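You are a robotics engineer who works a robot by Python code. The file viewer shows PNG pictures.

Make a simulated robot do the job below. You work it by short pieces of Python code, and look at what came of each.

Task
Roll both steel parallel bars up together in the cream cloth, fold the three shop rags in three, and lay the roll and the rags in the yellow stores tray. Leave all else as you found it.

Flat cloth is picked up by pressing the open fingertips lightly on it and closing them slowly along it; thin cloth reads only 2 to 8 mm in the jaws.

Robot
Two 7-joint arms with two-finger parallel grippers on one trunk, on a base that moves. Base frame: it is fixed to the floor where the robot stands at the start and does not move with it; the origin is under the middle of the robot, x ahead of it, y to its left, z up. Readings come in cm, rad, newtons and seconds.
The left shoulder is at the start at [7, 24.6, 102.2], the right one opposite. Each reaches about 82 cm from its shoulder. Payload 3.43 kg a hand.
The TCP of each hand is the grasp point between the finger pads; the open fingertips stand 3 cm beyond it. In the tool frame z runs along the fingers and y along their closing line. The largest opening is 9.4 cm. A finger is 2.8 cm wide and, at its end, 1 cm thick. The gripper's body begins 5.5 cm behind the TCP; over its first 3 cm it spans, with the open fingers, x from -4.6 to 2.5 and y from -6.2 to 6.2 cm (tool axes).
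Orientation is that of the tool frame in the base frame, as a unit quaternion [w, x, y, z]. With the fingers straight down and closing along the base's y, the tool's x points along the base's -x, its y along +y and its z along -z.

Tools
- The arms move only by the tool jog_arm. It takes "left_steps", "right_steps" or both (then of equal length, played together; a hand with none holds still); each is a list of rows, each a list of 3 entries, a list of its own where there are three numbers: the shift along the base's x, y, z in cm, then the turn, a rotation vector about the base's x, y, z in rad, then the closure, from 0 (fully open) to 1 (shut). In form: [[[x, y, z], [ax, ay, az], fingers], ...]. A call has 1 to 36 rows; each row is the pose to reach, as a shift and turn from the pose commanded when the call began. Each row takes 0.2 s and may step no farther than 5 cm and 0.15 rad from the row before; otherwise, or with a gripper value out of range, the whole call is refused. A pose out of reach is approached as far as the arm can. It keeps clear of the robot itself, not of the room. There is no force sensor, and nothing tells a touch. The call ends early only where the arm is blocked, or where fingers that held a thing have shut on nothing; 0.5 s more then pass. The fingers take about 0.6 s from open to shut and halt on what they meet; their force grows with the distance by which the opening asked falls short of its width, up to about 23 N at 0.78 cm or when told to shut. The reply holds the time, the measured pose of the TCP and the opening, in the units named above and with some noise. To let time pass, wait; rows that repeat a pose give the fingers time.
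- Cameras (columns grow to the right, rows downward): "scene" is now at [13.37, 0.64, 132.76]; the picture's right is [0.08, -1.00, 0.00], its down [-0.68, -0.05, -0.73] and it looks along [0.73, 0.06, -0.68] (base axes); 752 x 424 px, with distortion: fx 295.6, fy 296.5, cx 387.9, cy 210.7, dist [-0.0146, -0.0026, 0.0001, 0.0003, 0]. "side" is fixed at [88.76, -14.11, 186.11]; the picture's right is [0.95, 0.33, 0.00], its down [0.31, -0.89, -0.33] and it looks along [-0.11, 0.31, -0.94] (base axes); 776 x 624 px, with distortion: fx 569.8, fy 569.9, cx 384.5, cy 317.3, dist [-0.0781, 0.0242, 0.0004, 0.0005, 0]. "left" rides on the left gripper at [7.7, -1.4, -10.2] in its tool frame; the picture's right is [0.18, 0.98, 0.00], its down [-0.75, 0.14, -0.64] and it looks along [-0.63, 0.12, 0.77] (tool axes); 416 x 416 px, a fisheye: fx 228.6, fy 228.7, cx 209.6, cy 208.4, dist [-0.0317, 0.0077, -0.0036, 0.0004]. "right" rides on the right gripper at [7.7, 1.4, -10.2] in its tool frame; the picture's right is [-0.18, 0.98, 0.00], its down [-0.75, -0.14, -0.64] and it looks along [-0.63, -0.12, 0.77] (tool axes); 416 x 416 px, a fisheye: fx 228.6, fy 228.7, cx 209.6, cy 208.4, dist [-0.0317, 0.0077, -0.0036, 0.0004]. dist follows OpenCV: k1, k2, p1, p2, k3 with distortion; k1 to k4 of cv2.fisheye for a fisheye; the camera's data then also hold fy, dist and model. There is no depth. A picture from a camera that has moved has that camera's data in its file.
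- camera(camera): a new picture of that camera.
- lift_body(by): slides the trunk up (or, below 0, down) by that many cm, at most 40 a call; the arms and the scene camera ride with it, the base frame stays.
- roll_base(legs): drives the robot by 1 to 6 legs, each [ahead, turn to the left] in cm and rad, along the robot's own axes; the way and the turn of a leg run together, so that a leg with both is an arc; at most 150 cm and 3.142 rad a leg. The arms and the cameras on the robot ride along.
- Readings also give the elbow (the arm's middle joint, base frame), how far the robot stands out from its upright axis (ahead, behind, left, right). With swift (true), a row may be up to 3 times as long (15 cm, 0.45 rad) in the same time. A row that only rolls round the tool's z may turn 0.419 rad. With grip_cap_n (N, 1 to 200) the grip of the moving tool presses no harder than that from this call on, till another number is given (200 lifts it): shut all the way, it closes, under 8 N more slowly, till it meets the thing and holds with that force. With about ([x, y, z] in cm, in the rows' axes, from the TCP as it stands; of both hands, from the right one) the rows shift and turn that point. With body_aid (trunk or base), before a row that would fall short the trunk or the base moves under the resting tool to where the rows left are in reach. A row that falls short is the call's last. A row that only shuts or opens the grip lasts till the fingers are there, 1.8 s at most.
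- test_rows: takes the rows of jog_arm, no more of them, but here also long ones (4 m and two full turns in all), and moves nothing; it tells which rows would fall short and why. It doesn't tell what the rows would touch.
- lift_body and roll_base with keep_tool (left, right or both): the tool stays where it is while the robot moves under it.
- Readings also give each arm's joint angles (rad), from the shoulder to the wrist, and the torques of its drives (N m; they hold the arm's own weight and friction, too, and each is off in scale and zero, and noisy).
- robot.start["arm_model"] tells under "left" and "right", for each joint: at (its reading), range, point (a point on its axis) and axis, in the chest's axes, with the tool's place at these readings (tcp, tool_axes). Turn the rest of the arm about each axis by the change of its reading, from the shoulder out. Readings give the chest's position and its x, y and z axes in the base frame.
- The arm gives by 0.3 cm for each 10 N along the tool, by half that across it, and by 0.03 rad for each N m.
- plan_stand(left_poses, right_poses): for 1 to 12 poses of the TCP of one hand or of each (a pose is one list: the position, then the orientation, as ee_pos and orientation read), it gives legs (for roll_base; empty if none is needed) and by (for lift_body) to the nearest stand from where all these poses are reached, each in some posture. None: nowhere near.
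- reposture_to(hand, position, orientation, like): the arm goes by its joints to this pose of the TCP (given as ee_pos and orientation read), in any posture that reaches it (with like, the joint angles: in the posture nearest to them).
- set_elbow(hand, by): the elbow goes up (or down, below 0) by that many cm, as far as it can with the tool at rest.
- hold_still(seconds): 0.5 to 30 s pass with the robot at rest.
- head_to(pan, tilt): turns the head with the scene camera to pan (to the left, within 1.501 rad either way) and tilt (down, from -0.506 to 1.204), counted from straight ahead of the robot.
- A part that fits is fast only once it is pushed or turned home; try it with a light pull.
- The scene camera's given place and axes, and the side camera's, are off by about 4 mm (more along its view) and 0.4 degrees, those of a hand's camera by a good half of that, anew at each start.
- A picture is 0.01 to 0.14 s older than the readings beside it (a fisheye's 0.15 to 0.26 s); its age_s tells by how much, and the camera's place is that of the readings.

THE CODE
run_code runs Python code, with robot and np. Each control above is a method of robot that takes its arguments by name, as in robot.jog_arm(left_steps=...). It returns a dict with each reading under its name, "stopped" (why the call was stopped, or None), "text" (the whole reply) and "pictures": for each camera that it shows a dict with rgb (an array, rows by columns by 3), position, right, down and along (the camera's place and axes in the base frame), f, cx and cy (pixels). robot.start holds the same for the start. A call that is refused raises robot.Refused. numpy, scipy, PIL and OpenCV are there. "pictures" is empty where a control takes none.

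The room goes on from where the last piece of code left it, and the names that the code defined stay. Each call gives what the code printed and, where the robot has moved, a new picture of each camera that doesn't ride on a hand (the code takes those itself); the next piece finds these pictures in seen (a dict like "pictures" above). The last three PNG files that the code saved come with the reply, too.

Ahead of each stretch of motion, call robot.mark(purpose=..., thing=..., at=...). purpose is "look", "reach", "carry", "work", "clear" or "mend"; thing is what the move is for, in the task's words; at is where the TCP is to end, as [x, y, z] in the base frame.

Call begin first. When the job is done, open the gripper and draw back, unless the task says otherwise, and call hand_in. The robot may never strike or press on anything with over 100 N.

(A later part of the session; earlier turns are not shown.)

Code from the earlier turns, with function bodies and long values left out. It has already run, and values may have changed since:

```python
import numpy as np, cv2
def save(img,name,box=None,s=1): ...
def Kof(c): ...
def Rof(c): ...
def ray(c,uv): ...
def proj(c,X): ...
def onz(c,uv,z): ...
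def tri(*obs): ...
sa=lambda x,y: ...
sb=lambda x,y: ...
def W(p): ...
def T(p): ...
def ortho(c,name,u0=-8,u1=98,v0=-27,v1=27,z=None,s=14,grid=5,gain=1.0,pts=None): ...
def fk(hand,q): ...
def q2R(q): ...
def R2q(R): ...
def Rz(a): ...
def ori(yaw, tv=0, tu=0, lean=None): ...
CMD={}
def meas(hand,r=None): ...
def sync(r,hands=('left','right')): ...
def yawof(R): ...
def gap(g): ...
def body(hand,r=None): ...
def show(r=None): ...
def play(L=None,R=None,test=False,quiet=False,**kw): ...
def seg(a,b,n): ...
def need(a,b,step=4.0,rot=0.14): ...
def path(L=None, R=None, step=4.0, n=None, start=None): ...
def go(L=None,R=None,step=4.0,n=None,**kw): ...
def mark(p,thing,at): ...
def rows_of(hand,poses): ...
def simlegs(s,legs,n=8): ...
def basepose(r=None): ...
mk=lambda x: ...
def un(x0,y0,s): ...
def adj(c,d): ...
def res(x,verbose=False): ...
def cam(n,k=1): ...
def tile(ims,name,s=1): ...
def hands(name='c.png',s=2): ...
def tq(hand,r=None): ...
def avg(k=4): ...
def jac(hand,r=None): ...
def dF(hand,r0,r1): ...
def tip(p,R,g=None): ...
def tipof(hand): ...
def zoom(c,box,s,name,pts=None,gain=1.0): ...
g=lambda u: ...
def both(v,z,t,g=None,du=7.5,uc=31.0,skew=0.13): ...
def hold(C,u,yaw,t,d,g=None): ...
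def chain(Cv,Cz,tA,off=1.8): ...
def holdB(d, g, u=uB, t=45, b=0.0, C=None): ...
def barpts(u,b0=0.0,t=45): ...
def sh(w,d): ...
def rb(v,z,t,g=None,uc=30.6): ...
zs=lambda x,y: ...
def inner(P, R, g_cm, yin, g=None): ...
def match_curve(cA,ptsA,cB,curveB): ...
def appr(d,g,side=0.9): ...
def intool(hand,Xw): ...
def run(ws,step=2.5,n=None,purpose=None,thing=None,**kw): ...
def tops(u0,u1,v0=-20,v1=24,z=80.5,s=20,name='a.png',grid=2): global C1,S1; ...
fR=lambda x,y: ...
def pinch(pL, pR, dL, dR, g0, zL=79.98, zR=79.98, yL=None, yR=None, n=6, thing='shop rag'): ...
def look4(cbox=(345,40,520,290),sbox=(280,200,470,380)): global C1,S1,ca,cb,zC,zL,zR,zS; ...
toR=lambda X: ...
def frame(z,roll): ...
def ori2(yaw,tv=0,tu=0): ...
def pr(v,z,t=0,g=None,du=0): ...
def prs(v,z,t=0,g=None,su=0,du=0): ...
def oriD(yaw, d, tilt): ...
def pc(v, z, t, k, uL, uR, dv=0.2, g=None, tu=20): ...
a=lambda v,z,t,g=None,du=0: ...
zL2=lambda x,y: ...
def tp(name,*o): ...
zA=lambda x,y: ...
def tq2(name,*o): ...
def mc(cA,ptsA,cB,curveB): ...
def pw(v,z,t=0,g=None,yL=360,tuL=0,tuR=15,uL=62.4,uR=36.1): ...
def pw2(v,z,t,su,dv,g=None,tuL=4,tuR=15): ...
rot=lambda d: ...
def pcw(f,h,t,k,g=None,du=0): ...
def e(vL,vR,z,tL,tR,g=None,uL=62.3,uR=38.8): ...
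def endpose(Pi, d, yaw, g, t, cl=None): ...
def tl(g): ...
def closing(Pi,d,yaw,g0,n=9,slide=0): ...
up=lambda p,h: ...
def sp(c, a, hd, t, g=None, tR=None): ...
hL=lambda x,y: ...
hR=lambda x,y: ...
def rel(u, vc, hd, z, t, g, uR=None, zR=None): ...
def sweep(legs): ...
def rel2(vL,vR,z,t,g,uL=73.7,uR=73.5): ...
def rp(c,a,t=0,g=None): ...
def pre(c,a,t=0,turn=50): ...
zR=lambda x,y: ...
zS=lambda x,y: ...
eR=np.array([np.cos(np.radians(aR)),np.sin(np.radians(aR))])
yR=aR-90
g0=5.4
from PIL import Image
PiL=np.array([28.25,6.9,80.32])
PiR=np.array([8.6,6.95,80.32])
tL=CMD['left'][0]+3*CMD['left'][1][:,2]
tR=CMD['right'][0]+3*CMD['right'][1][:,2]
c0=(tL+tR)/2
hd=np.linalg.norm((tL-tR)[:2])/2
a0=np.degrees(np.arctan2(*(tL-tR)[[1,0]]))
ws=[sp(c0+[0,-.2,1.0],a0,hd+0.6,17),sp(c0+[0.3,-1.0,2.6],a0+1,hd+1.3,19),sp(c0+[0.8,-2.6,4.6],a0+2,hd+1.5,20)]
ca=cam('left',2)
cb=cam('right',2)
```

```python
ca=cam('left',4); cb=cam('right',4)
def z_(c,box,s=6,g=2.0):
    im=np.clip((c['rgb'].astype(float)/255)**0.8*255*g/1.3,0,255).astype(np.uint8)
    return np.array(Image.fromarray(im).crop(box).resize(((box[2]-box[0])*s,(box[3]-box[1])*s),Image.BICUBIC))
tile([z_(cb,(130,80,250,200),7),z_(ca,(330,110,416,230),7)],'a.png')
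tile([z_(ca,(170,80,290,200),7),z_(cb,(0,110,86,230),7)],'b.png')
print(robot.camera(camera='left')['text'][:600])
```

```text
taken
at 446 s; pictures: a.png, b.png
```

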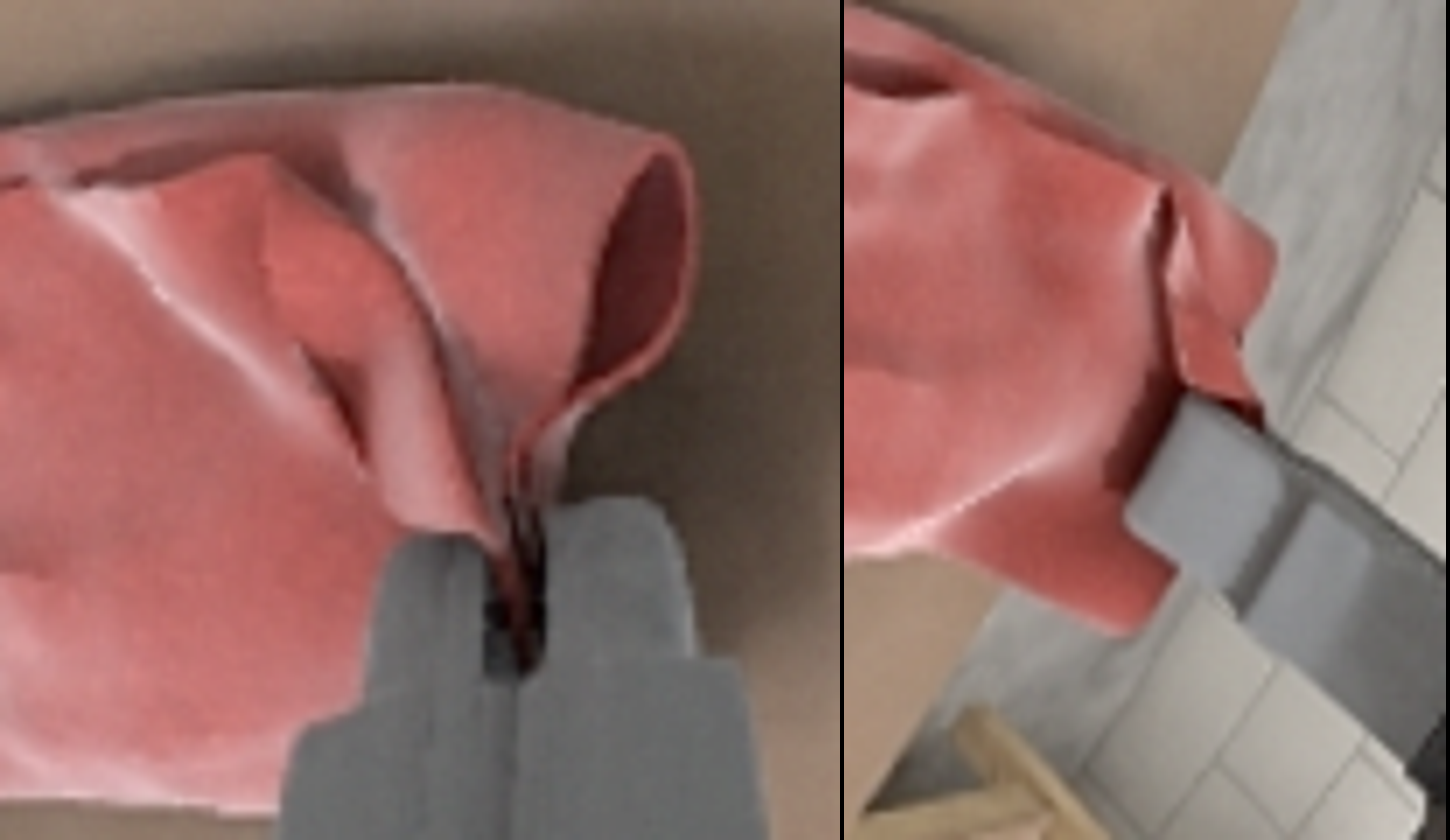

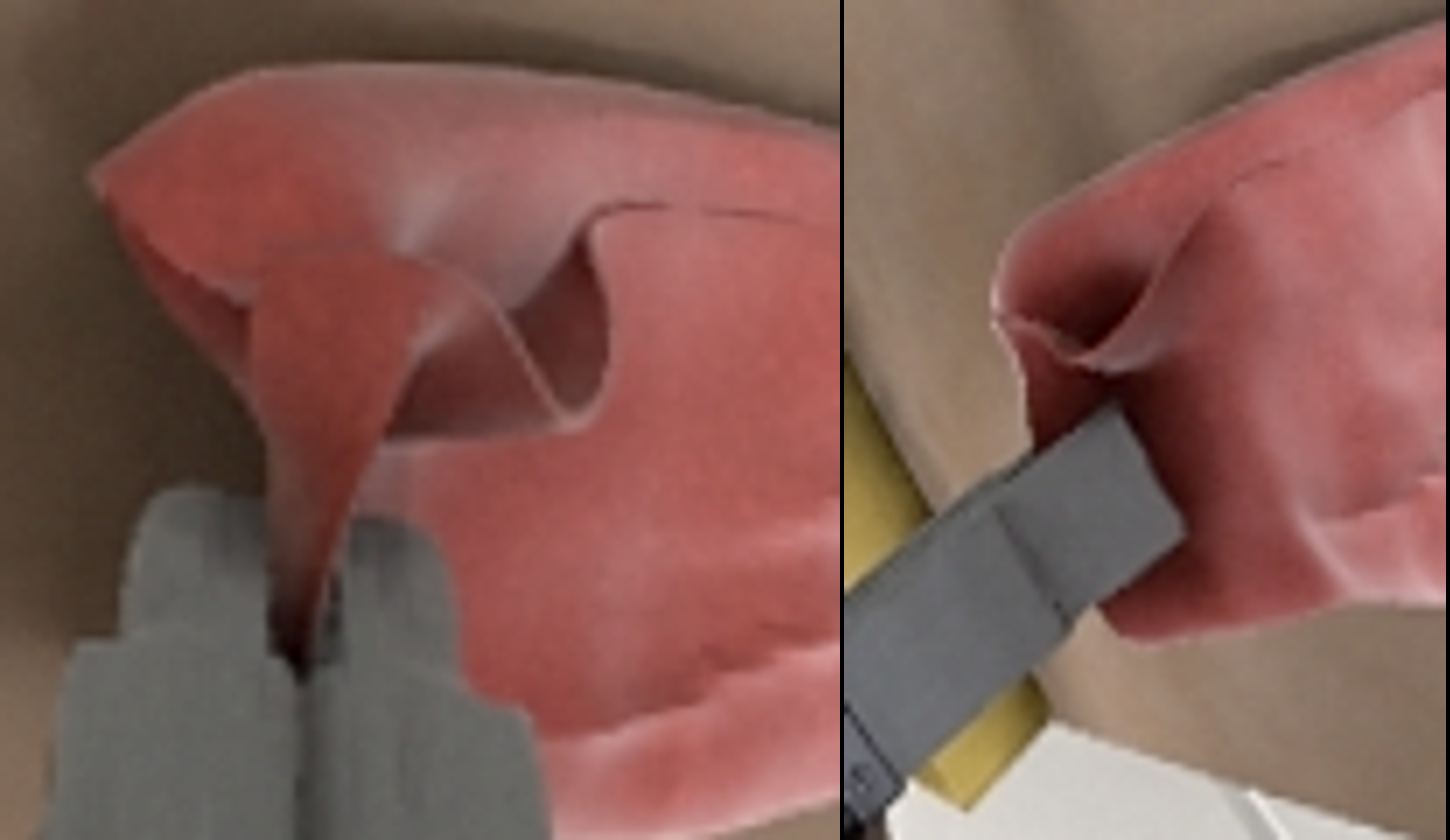

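```python
H=hd+1.25; print(H)
ws=[sp([20.5,0.5,88.5],5,H,20),sp([23,-6,93.5],12,H,20)]
r=run(ws,n=[3,4],purpose='carry',thing='red shop rag')
sweep([[0.0,np.radians(54.6)]])
ca=cam('left',2); cb=cam('right',2)
Image.fromarray(np.concatenate([ca['rgb'],cb['rgb']],1)).resize((1664,832),Image.LANCZOS).save('b.png')
```

```text
11.41143795716921
test: 5 rows; every row is in reach
t 448.2 stopped: None
  left tcp [35.15 -3.37 96.29] err [-0.01  0.04 -0.03] yaw -78 z [-0.34 -0.07 -0.94] gap 0.48 elbow [ 71.75   6.94 125.8 ] q [1.67 0.51 1.18 2.   1.23 1.02 1.32]
  right tcp [10.83 -8.58 96.36] err [-0.    0.01  0.04] yaw -78 z [ 0.34  0.07 -0.94] gap 0.33 elbow [-17.43  13.24 124.8 ] q [1.75 1.27 1.08 2.02 1.45 1.25 0.16]
Lelb max u 81.5 end [79.15 51.84]
Lcam max u 75.3 end [75.31 17.45]
Rcam max u 61.4 end [ 61.37 -14.15]
Lwrist max u 68.1 end [68.12 20.27]
Relb max u 22.4 end [ 22.36 -17.21]
Ltip max u 66.0 end [65.99 15.08]
Rtip max u 56.9 end [56.93 -5.87]
at 448 s; pictures: scene, side, b.png
```

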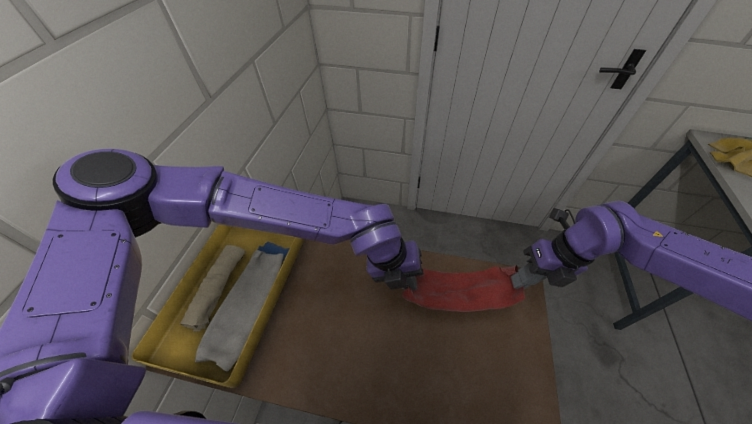

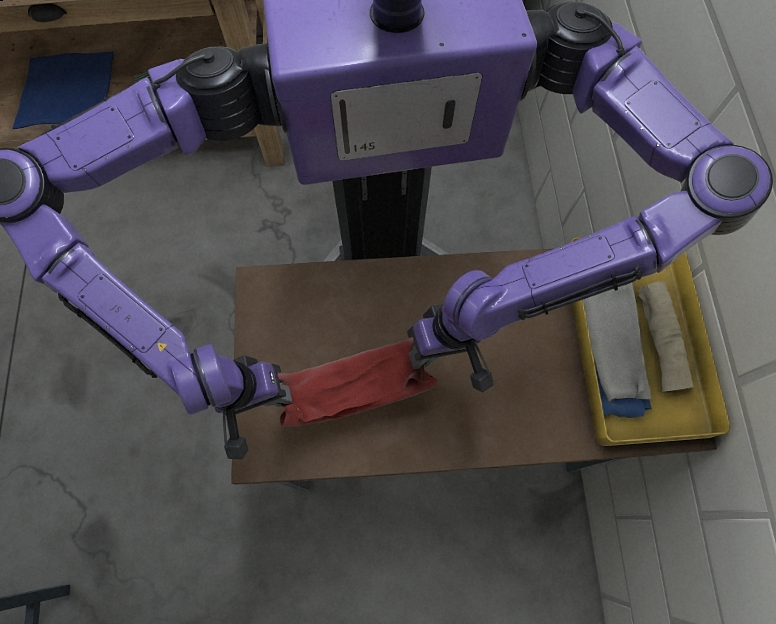

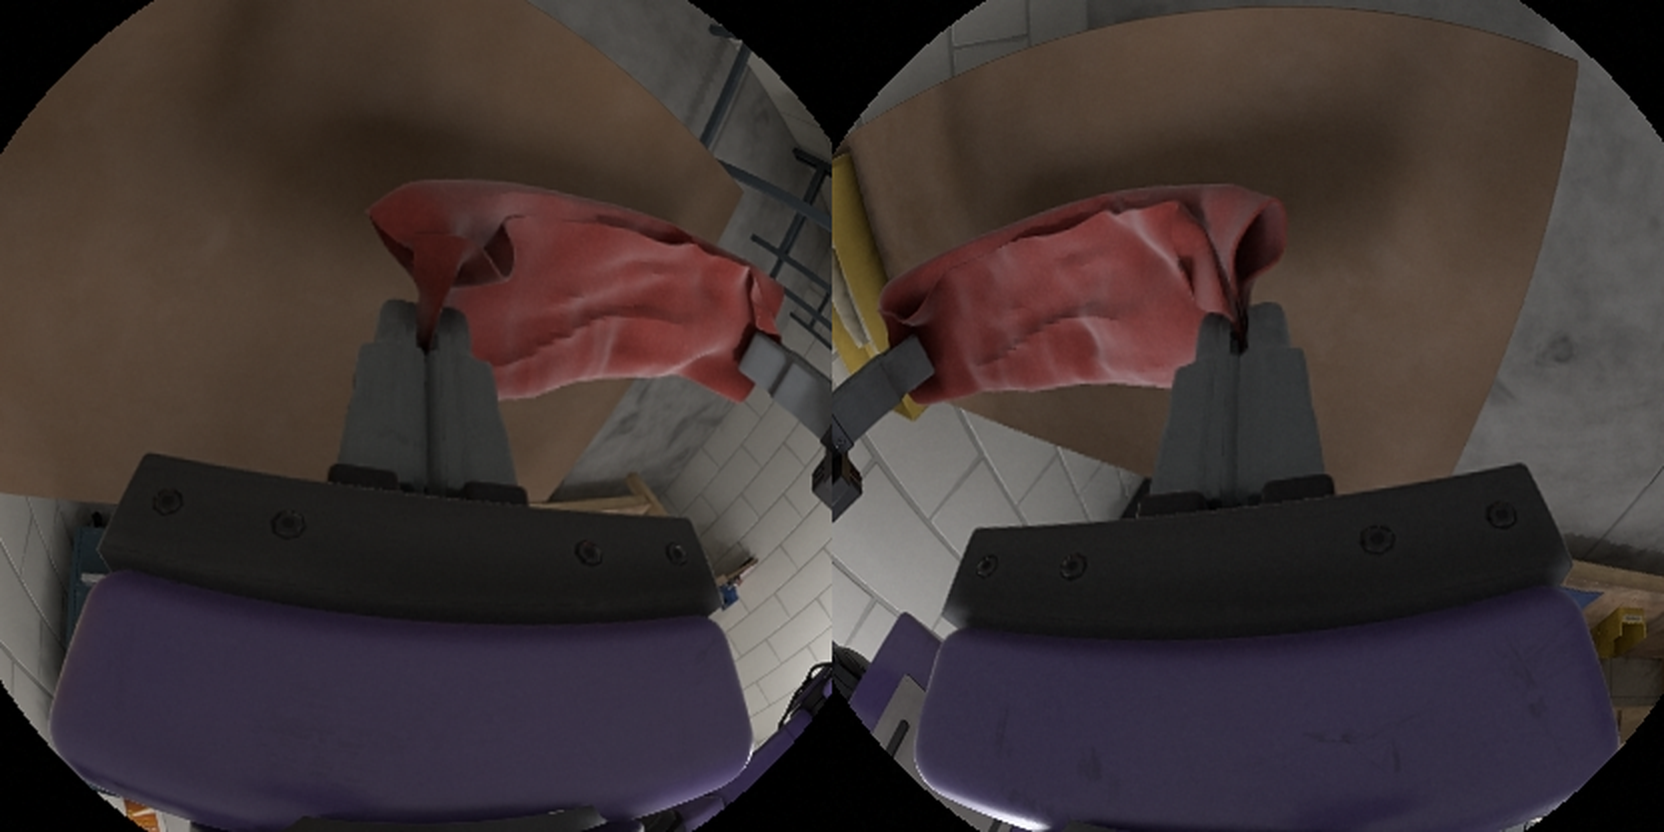

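```python
mark('carry','red shop rag',[56.9,-5.9,96.3])
r=robot.roll_base(legs=[[0.0,np.radians(54.6)]]); sync(r); show(r); print(basepose(), np.degrees(basepose()[2]))
tL=CMD['left'][0]+3*CMD['left'][1][:,2]; tR=CMD['right'][0]+3*CMD['right'][1][:,2]
c1=(tL+tR)/2; print(tL,tR,c1,np.linalg.norm((tL-tR)[:2])/2,np.degrees(np.arctan2(*(tL-tR)[[1,0]])))
tops(50,92,-22,24,z=82.3,s=18,name='c.png')
ca=cam('left',2); cb=cam('right',2)
Image.fromarray(np.concatenate([ca['rgb'],cb['rgb']],1)).resize((1664,832),Image.LANCZOS).save('b.png')
```

```text
t 451.2 stopped: None
  left tcp [66.55 16.26 96.25] err [0. 0. 0.] yaw -23 z [-0.13 -0.32 -0.94] gap 0.44 elbow [ 78.96  52.16 125.8 ] q [1.67 0.52 1.18 2.   1.23 1.02 1.31]
  right tcp [56.84 -6.61 96.34] err [0. 0. 0.] yaw -23 z [ 0.13  0.32 -0.94] gap 0.33 elbow [ 22.82 -17.26 124.8 ] q [1.75 1.27 1.08 2.02 1.45 1.25 0.16]
(np.float64(31.93659950172849), np.float64(36.48914587364172), np.float64(-0.5068907383774393)) -29.042699983297254
[66.15 15.32 93.43] [57.23 -5.66 93.52] [61.69  4.83 93.48] 11.397385495778993 66.95988027125885
at 452 s; pictures: scene, side, c.png, b.png
```

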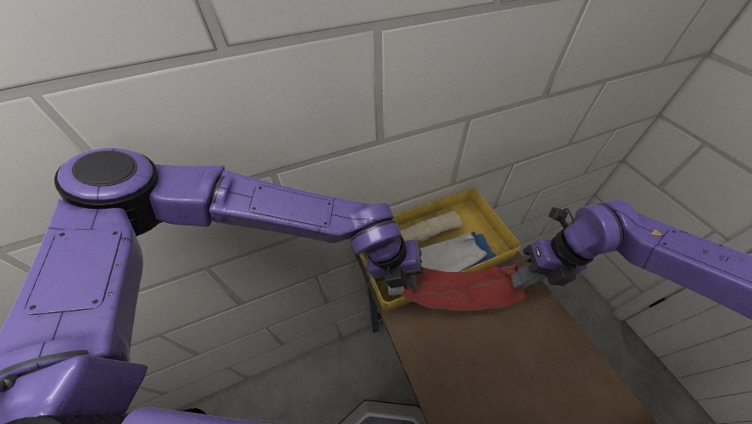

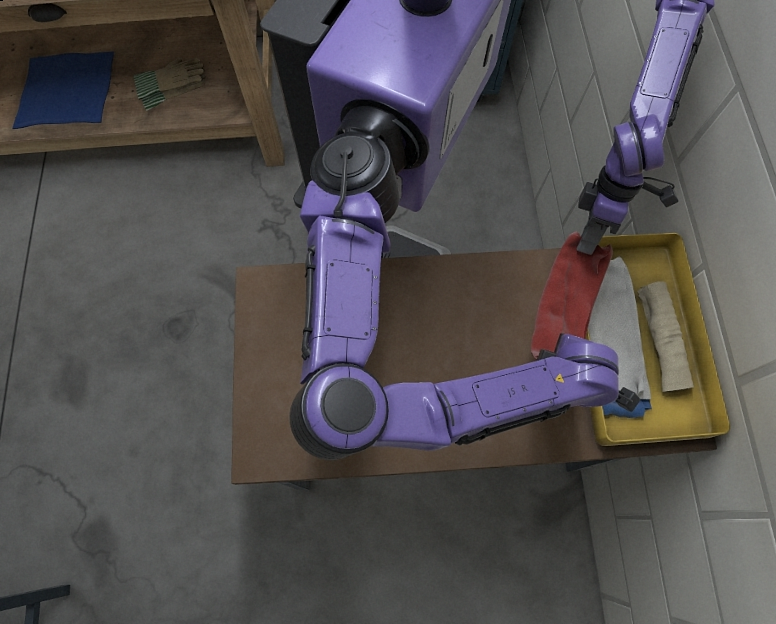

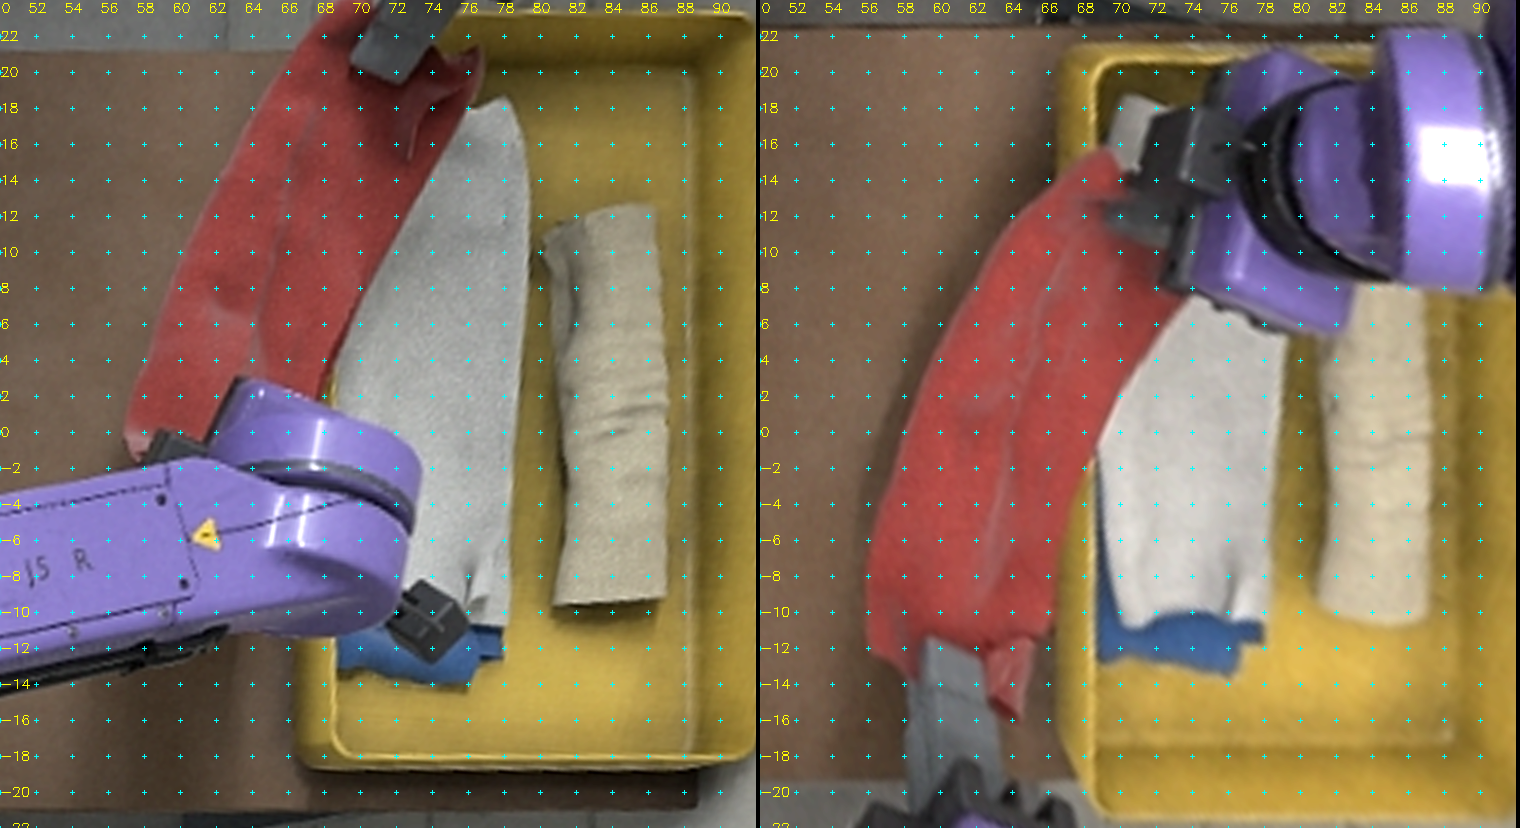

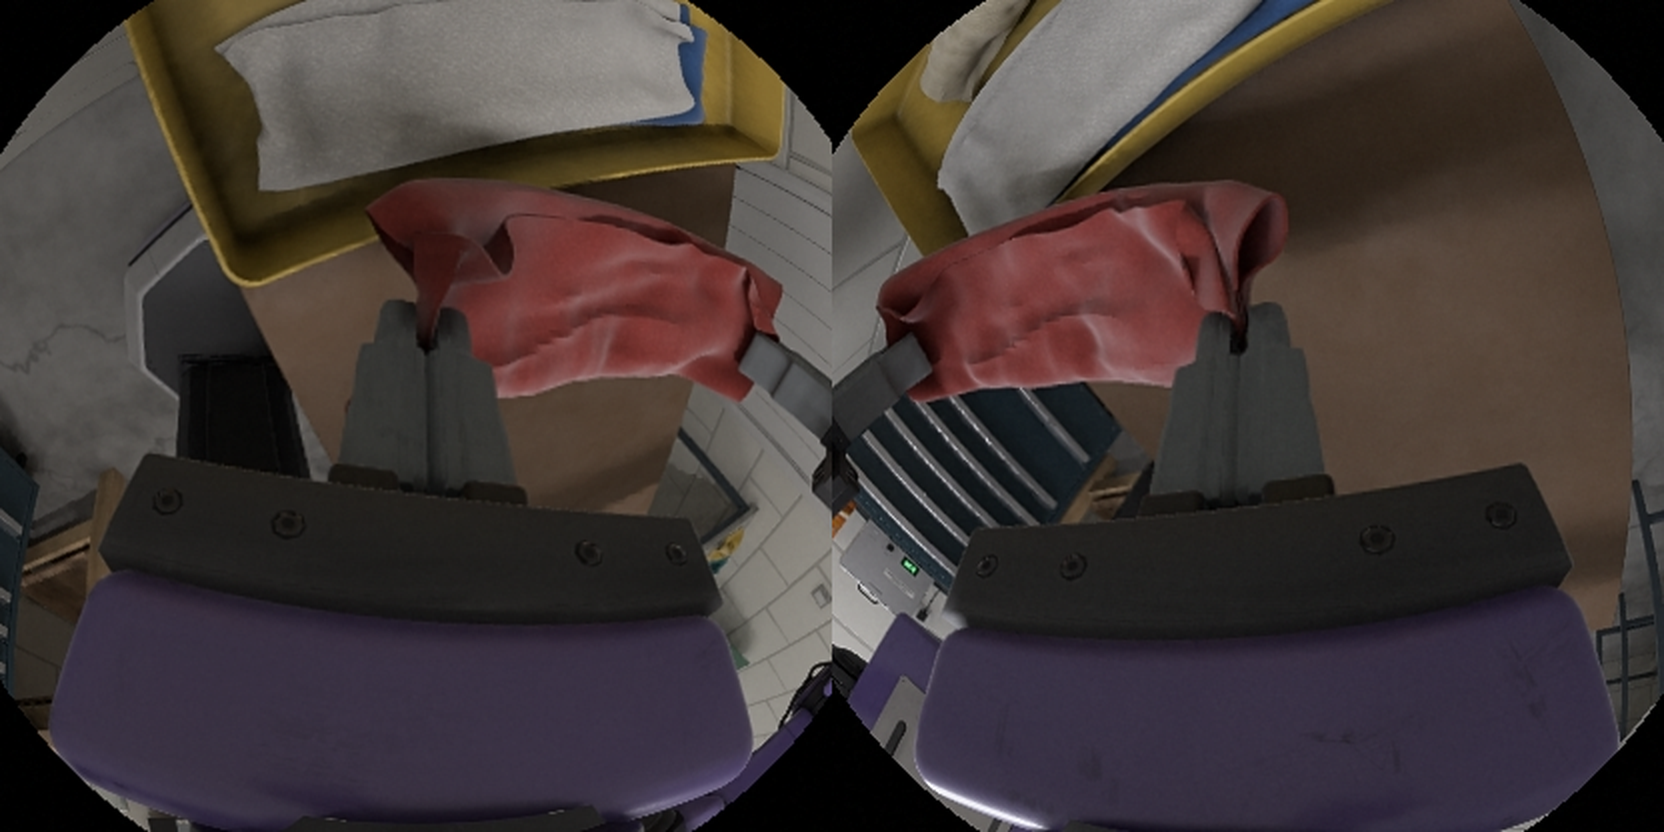

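```python
ws=[sp([68.5,3.8,93.3],79,H,20),sp([73.3,2.9,91.3],87.5,H,20),sp([73.8,2.8,86.8],88.5,H+.05,20)]
r=run(ws,n=[4,3,3],purpose='carry',thing='red shop rag')
tops(56,92,-22,24,z=83.5,s=19,name='c.png')
ca=cam('left',2); cb=cam('right',2)
Image.fromarray(np.concatenate([ca['rgb'],cb['rgb']],1)).resize((1664,832),Image.LANCZOS).save('b.png')
```

```text
test: 7 rows; every row is in reach
t 454.7 stopped: None
  left tcp [74.12 15.29 89.6 ] err [-0.    0.   -0.02] yaw -1 z [-0.01 -0.34 -0.94] gap 0.44 elbow [ 78.89  51.75 122.  ] q [1.53 0.5  1.14 1.77 1.09 0.93 1.61]
  right tcp [73.45 -9.67 89.59] err [-0.03  0.01 -0.03] yaw -2 z [ 0.01  0.34 -0.94] gap 0.33 elbow [ 42.81 -11.96 120.8 ] q [ 1.49  0.54  1.16  1.03  1.73  1.39 -0.56]
at 459 s; pictures: scene, side, c.png, b.png
```

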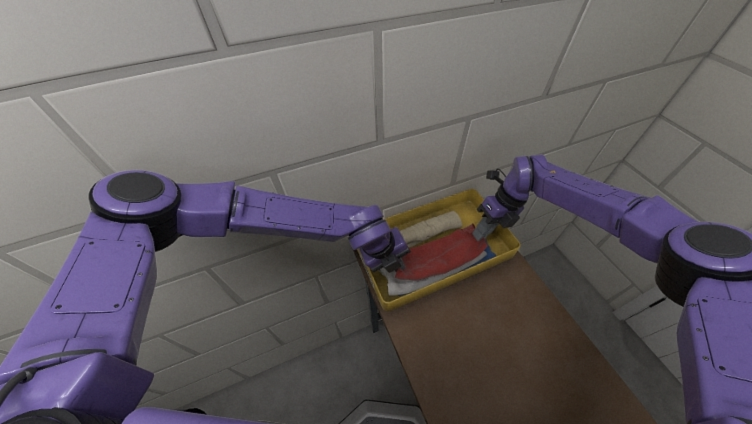

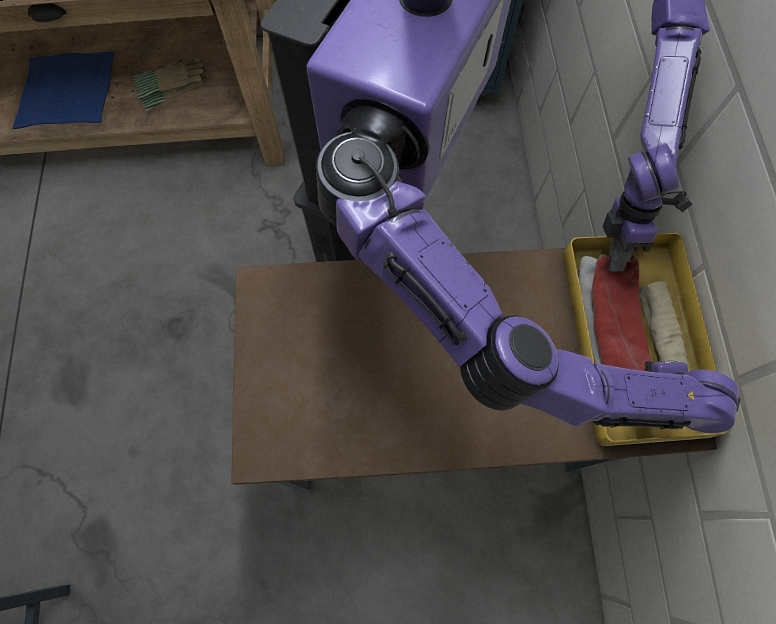

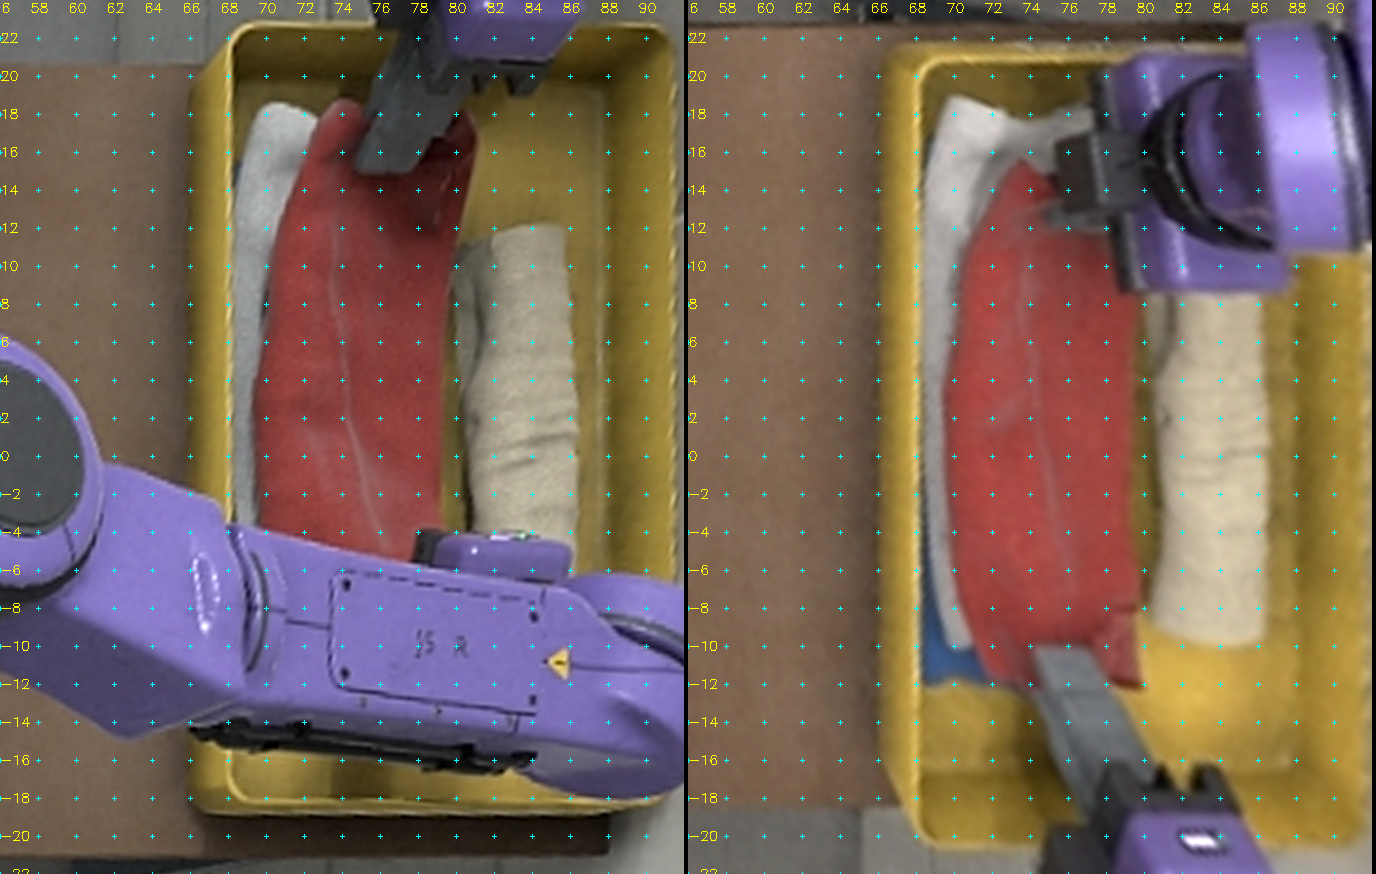

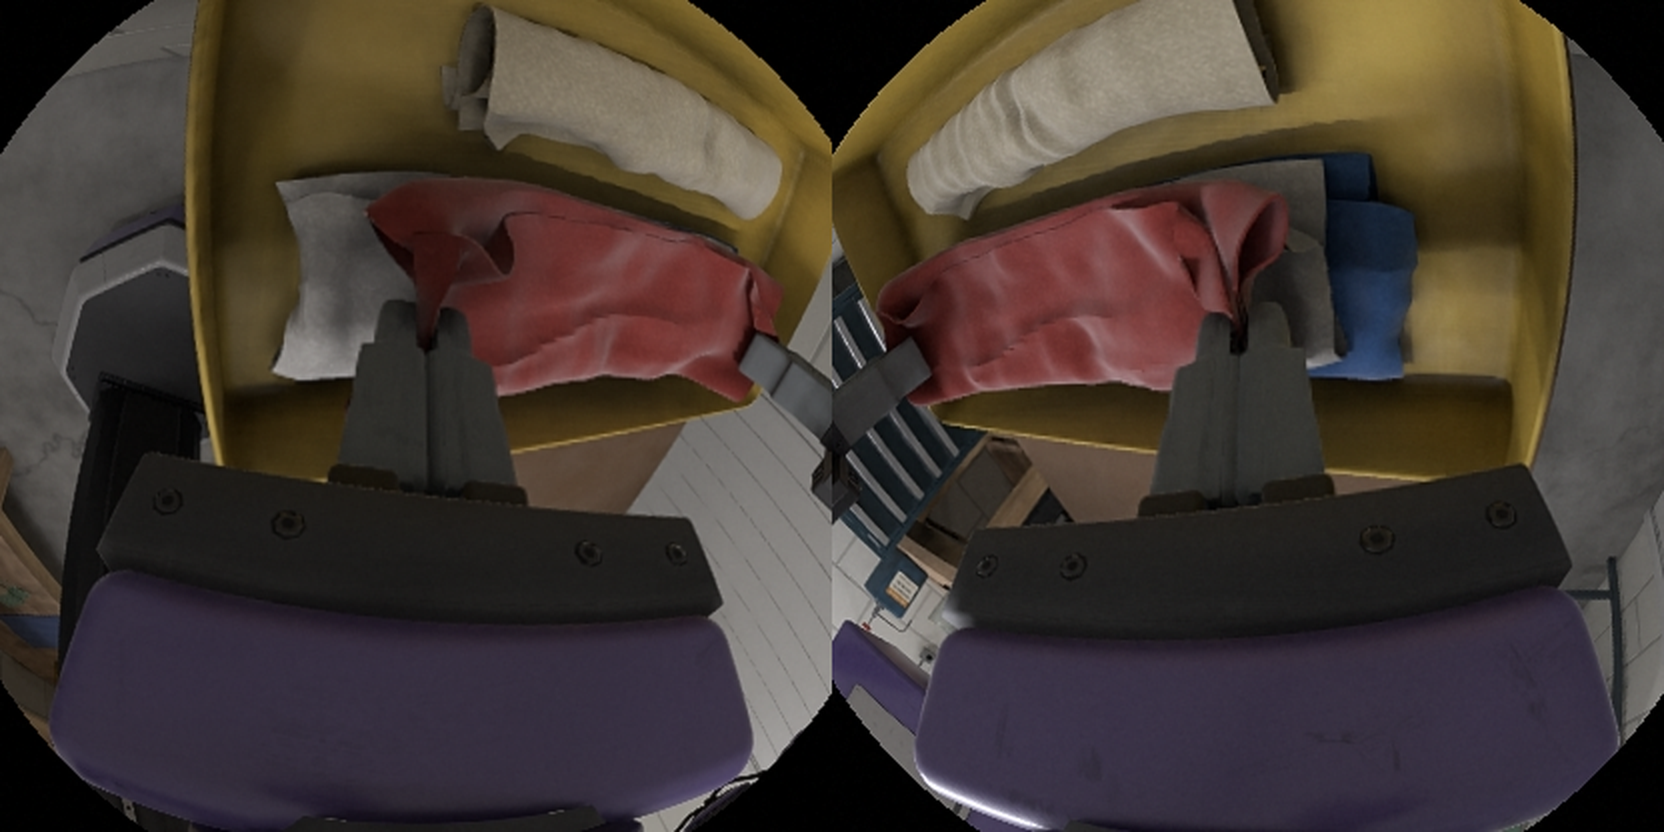

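```python
ws=[sp([73.7,2.55,84.6],88.5,H+.2,20),sp([73.7,2.5,83.1],88.5,H+.45,19)]
r=run(ws,n=[3,3],purpose='carry',thing='red shop rag')
hi=H+.3
ws=[rel(74.0,2.5,hi,83.1,12,2.0,uR=73.4),rel(74.0,2.5,hi,83.0,6,3.8,uR=73.4)]
r=run(ws,n=[3,3],purpose='clear',thing='red shop rag')
tops(56,92,-22,24,z=83.2,s=19,name='c.png')
ca=cam('left',2); cb=cam('right',2)
Image.fromarray(np.concatenate([ca['rgb'],cb['rgb']],1)).resize((1664,832),Image.LANCZOS).save('b.png')
```

```text
test: 2 rows; every row is in reach
t 460.2 stopped: None
  left tcp [74.07 15.37 85.95] err [0.04 0.04 0.01] yaw -2 z [-0.01 -0.33 -0.95] gap 0.44 elbow [ 78.56  50.7  120.1 ] q [1.47 0.46 1.11 1.7  1.05 0.89 1.62]
  right tcp [ 73.34 -10.33  85.96] err [-0.03  0.    0.02] yaw -1 z [ 0.01  0.32 -0.95] gap 0.33 elbow [ 43.48 -11.15 118.8 ] q [ 1.41  0.5   1.16  0.94  1.73  1.34 -0.59]
test: 2 rows; every row is in reach
t 462.1 stopped: None
  left tcp [74.05 16.43 85.8 ] err [0.05 0.01 0.02] yaw -0 z [ 0.   -0.1  -0.99] gap 3.77 elbow [ 78.08  47.21 121.5 ] q [1.52 0.34 1.06 1.61 1.16 1.12 1.53]
  right tcp [ 73.42 -11.34  85.81] err [0.02 0.07 0.03] yaw -0 z [ 0.    0.1  -0.99] gap 3.85 elbow [ 43.92 -11.12 120.6 ] q [ 1.49  0.49  1.06  1.06  1.56  1.24 -0.37]
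at 462 s; pictures: scene, side, c.png, b.png
```

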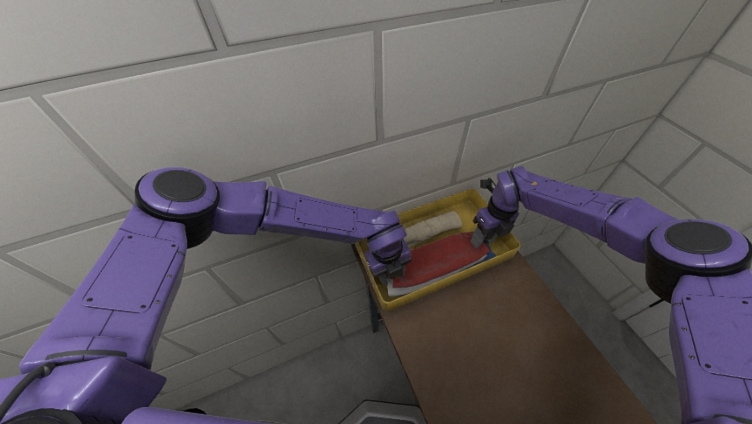

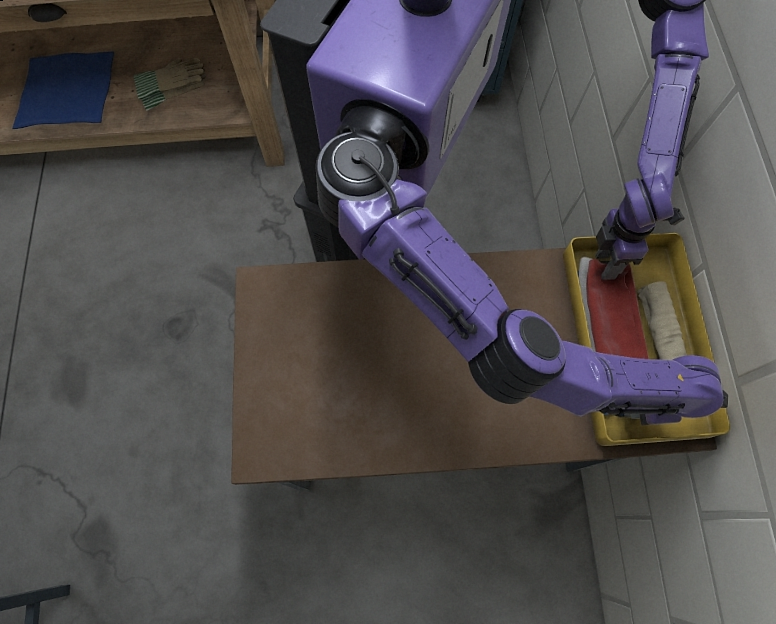

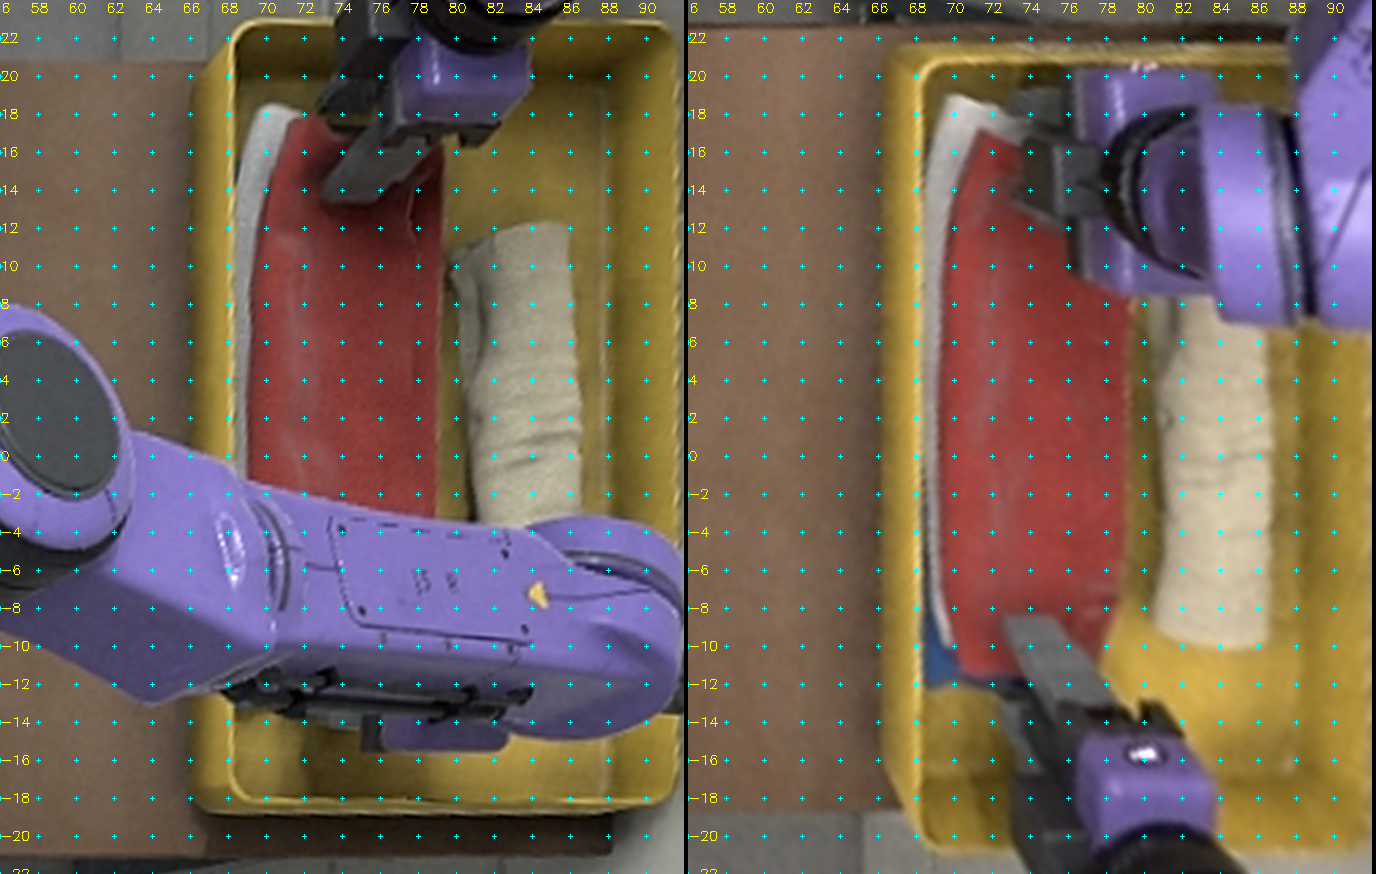

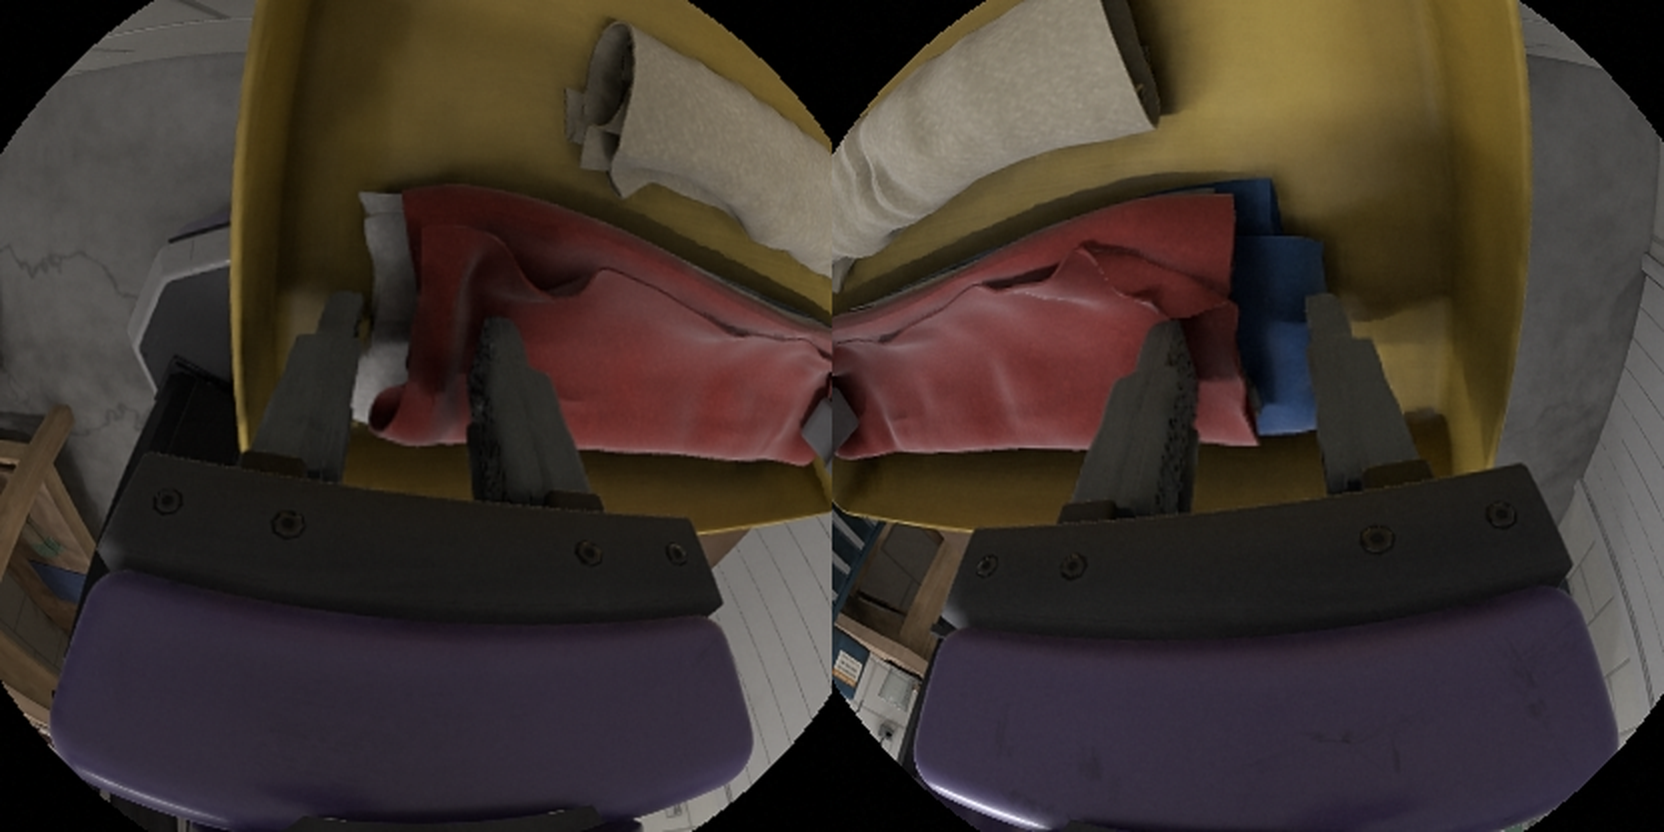

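```python
ws=[rel(74.0,2.5,hi+.6,84.0,6,3.6,uR=73.4),rel(73.6,2.5,hi+.4,87.5,6,3.8,uR=73.0),rel(72.5,2.5,hi,92,6,6,uR=71.5)]
r=run(ws,n=[2,2,2],purpose='clear',thing='red shop rag')
tops(56,92,-22,24,z=83.2,s=19,name='c.png')
ca=cam('left',3); cb=cam('right',3)
Image.fromarray(np.concatenate([ca['rgb'],cb['rgb']],1)).resize((1664,832),Image.LANCZOS).save('b.png')
```

```text
test: 4 rows; every row is in reach
t 464.3 stopped: None
  left tcp [72.44 17.52 94.68] err [-0.06  0.01  0.01] yaw 0 z [ 0.   -0.1  -0.99] gap 5.96 elbow [ 78.58  49.71 126.8 ] q [1.71 0.43 1.12 1.83 1.22 1.25 1.54]
  right tcp [ 71.47 -12.46  94.69] err [-0.03  0.05  0.02] yaw -0 z [ 0.    0.1  -0.99] gap 6.03 elbow [ 40.2 -13.8 126. ] q [ 1.7   0.64  1.04  1.3   1.53  1.37 -0.36]
at 464 s; pictures: scene, side, c.png, b.png
```

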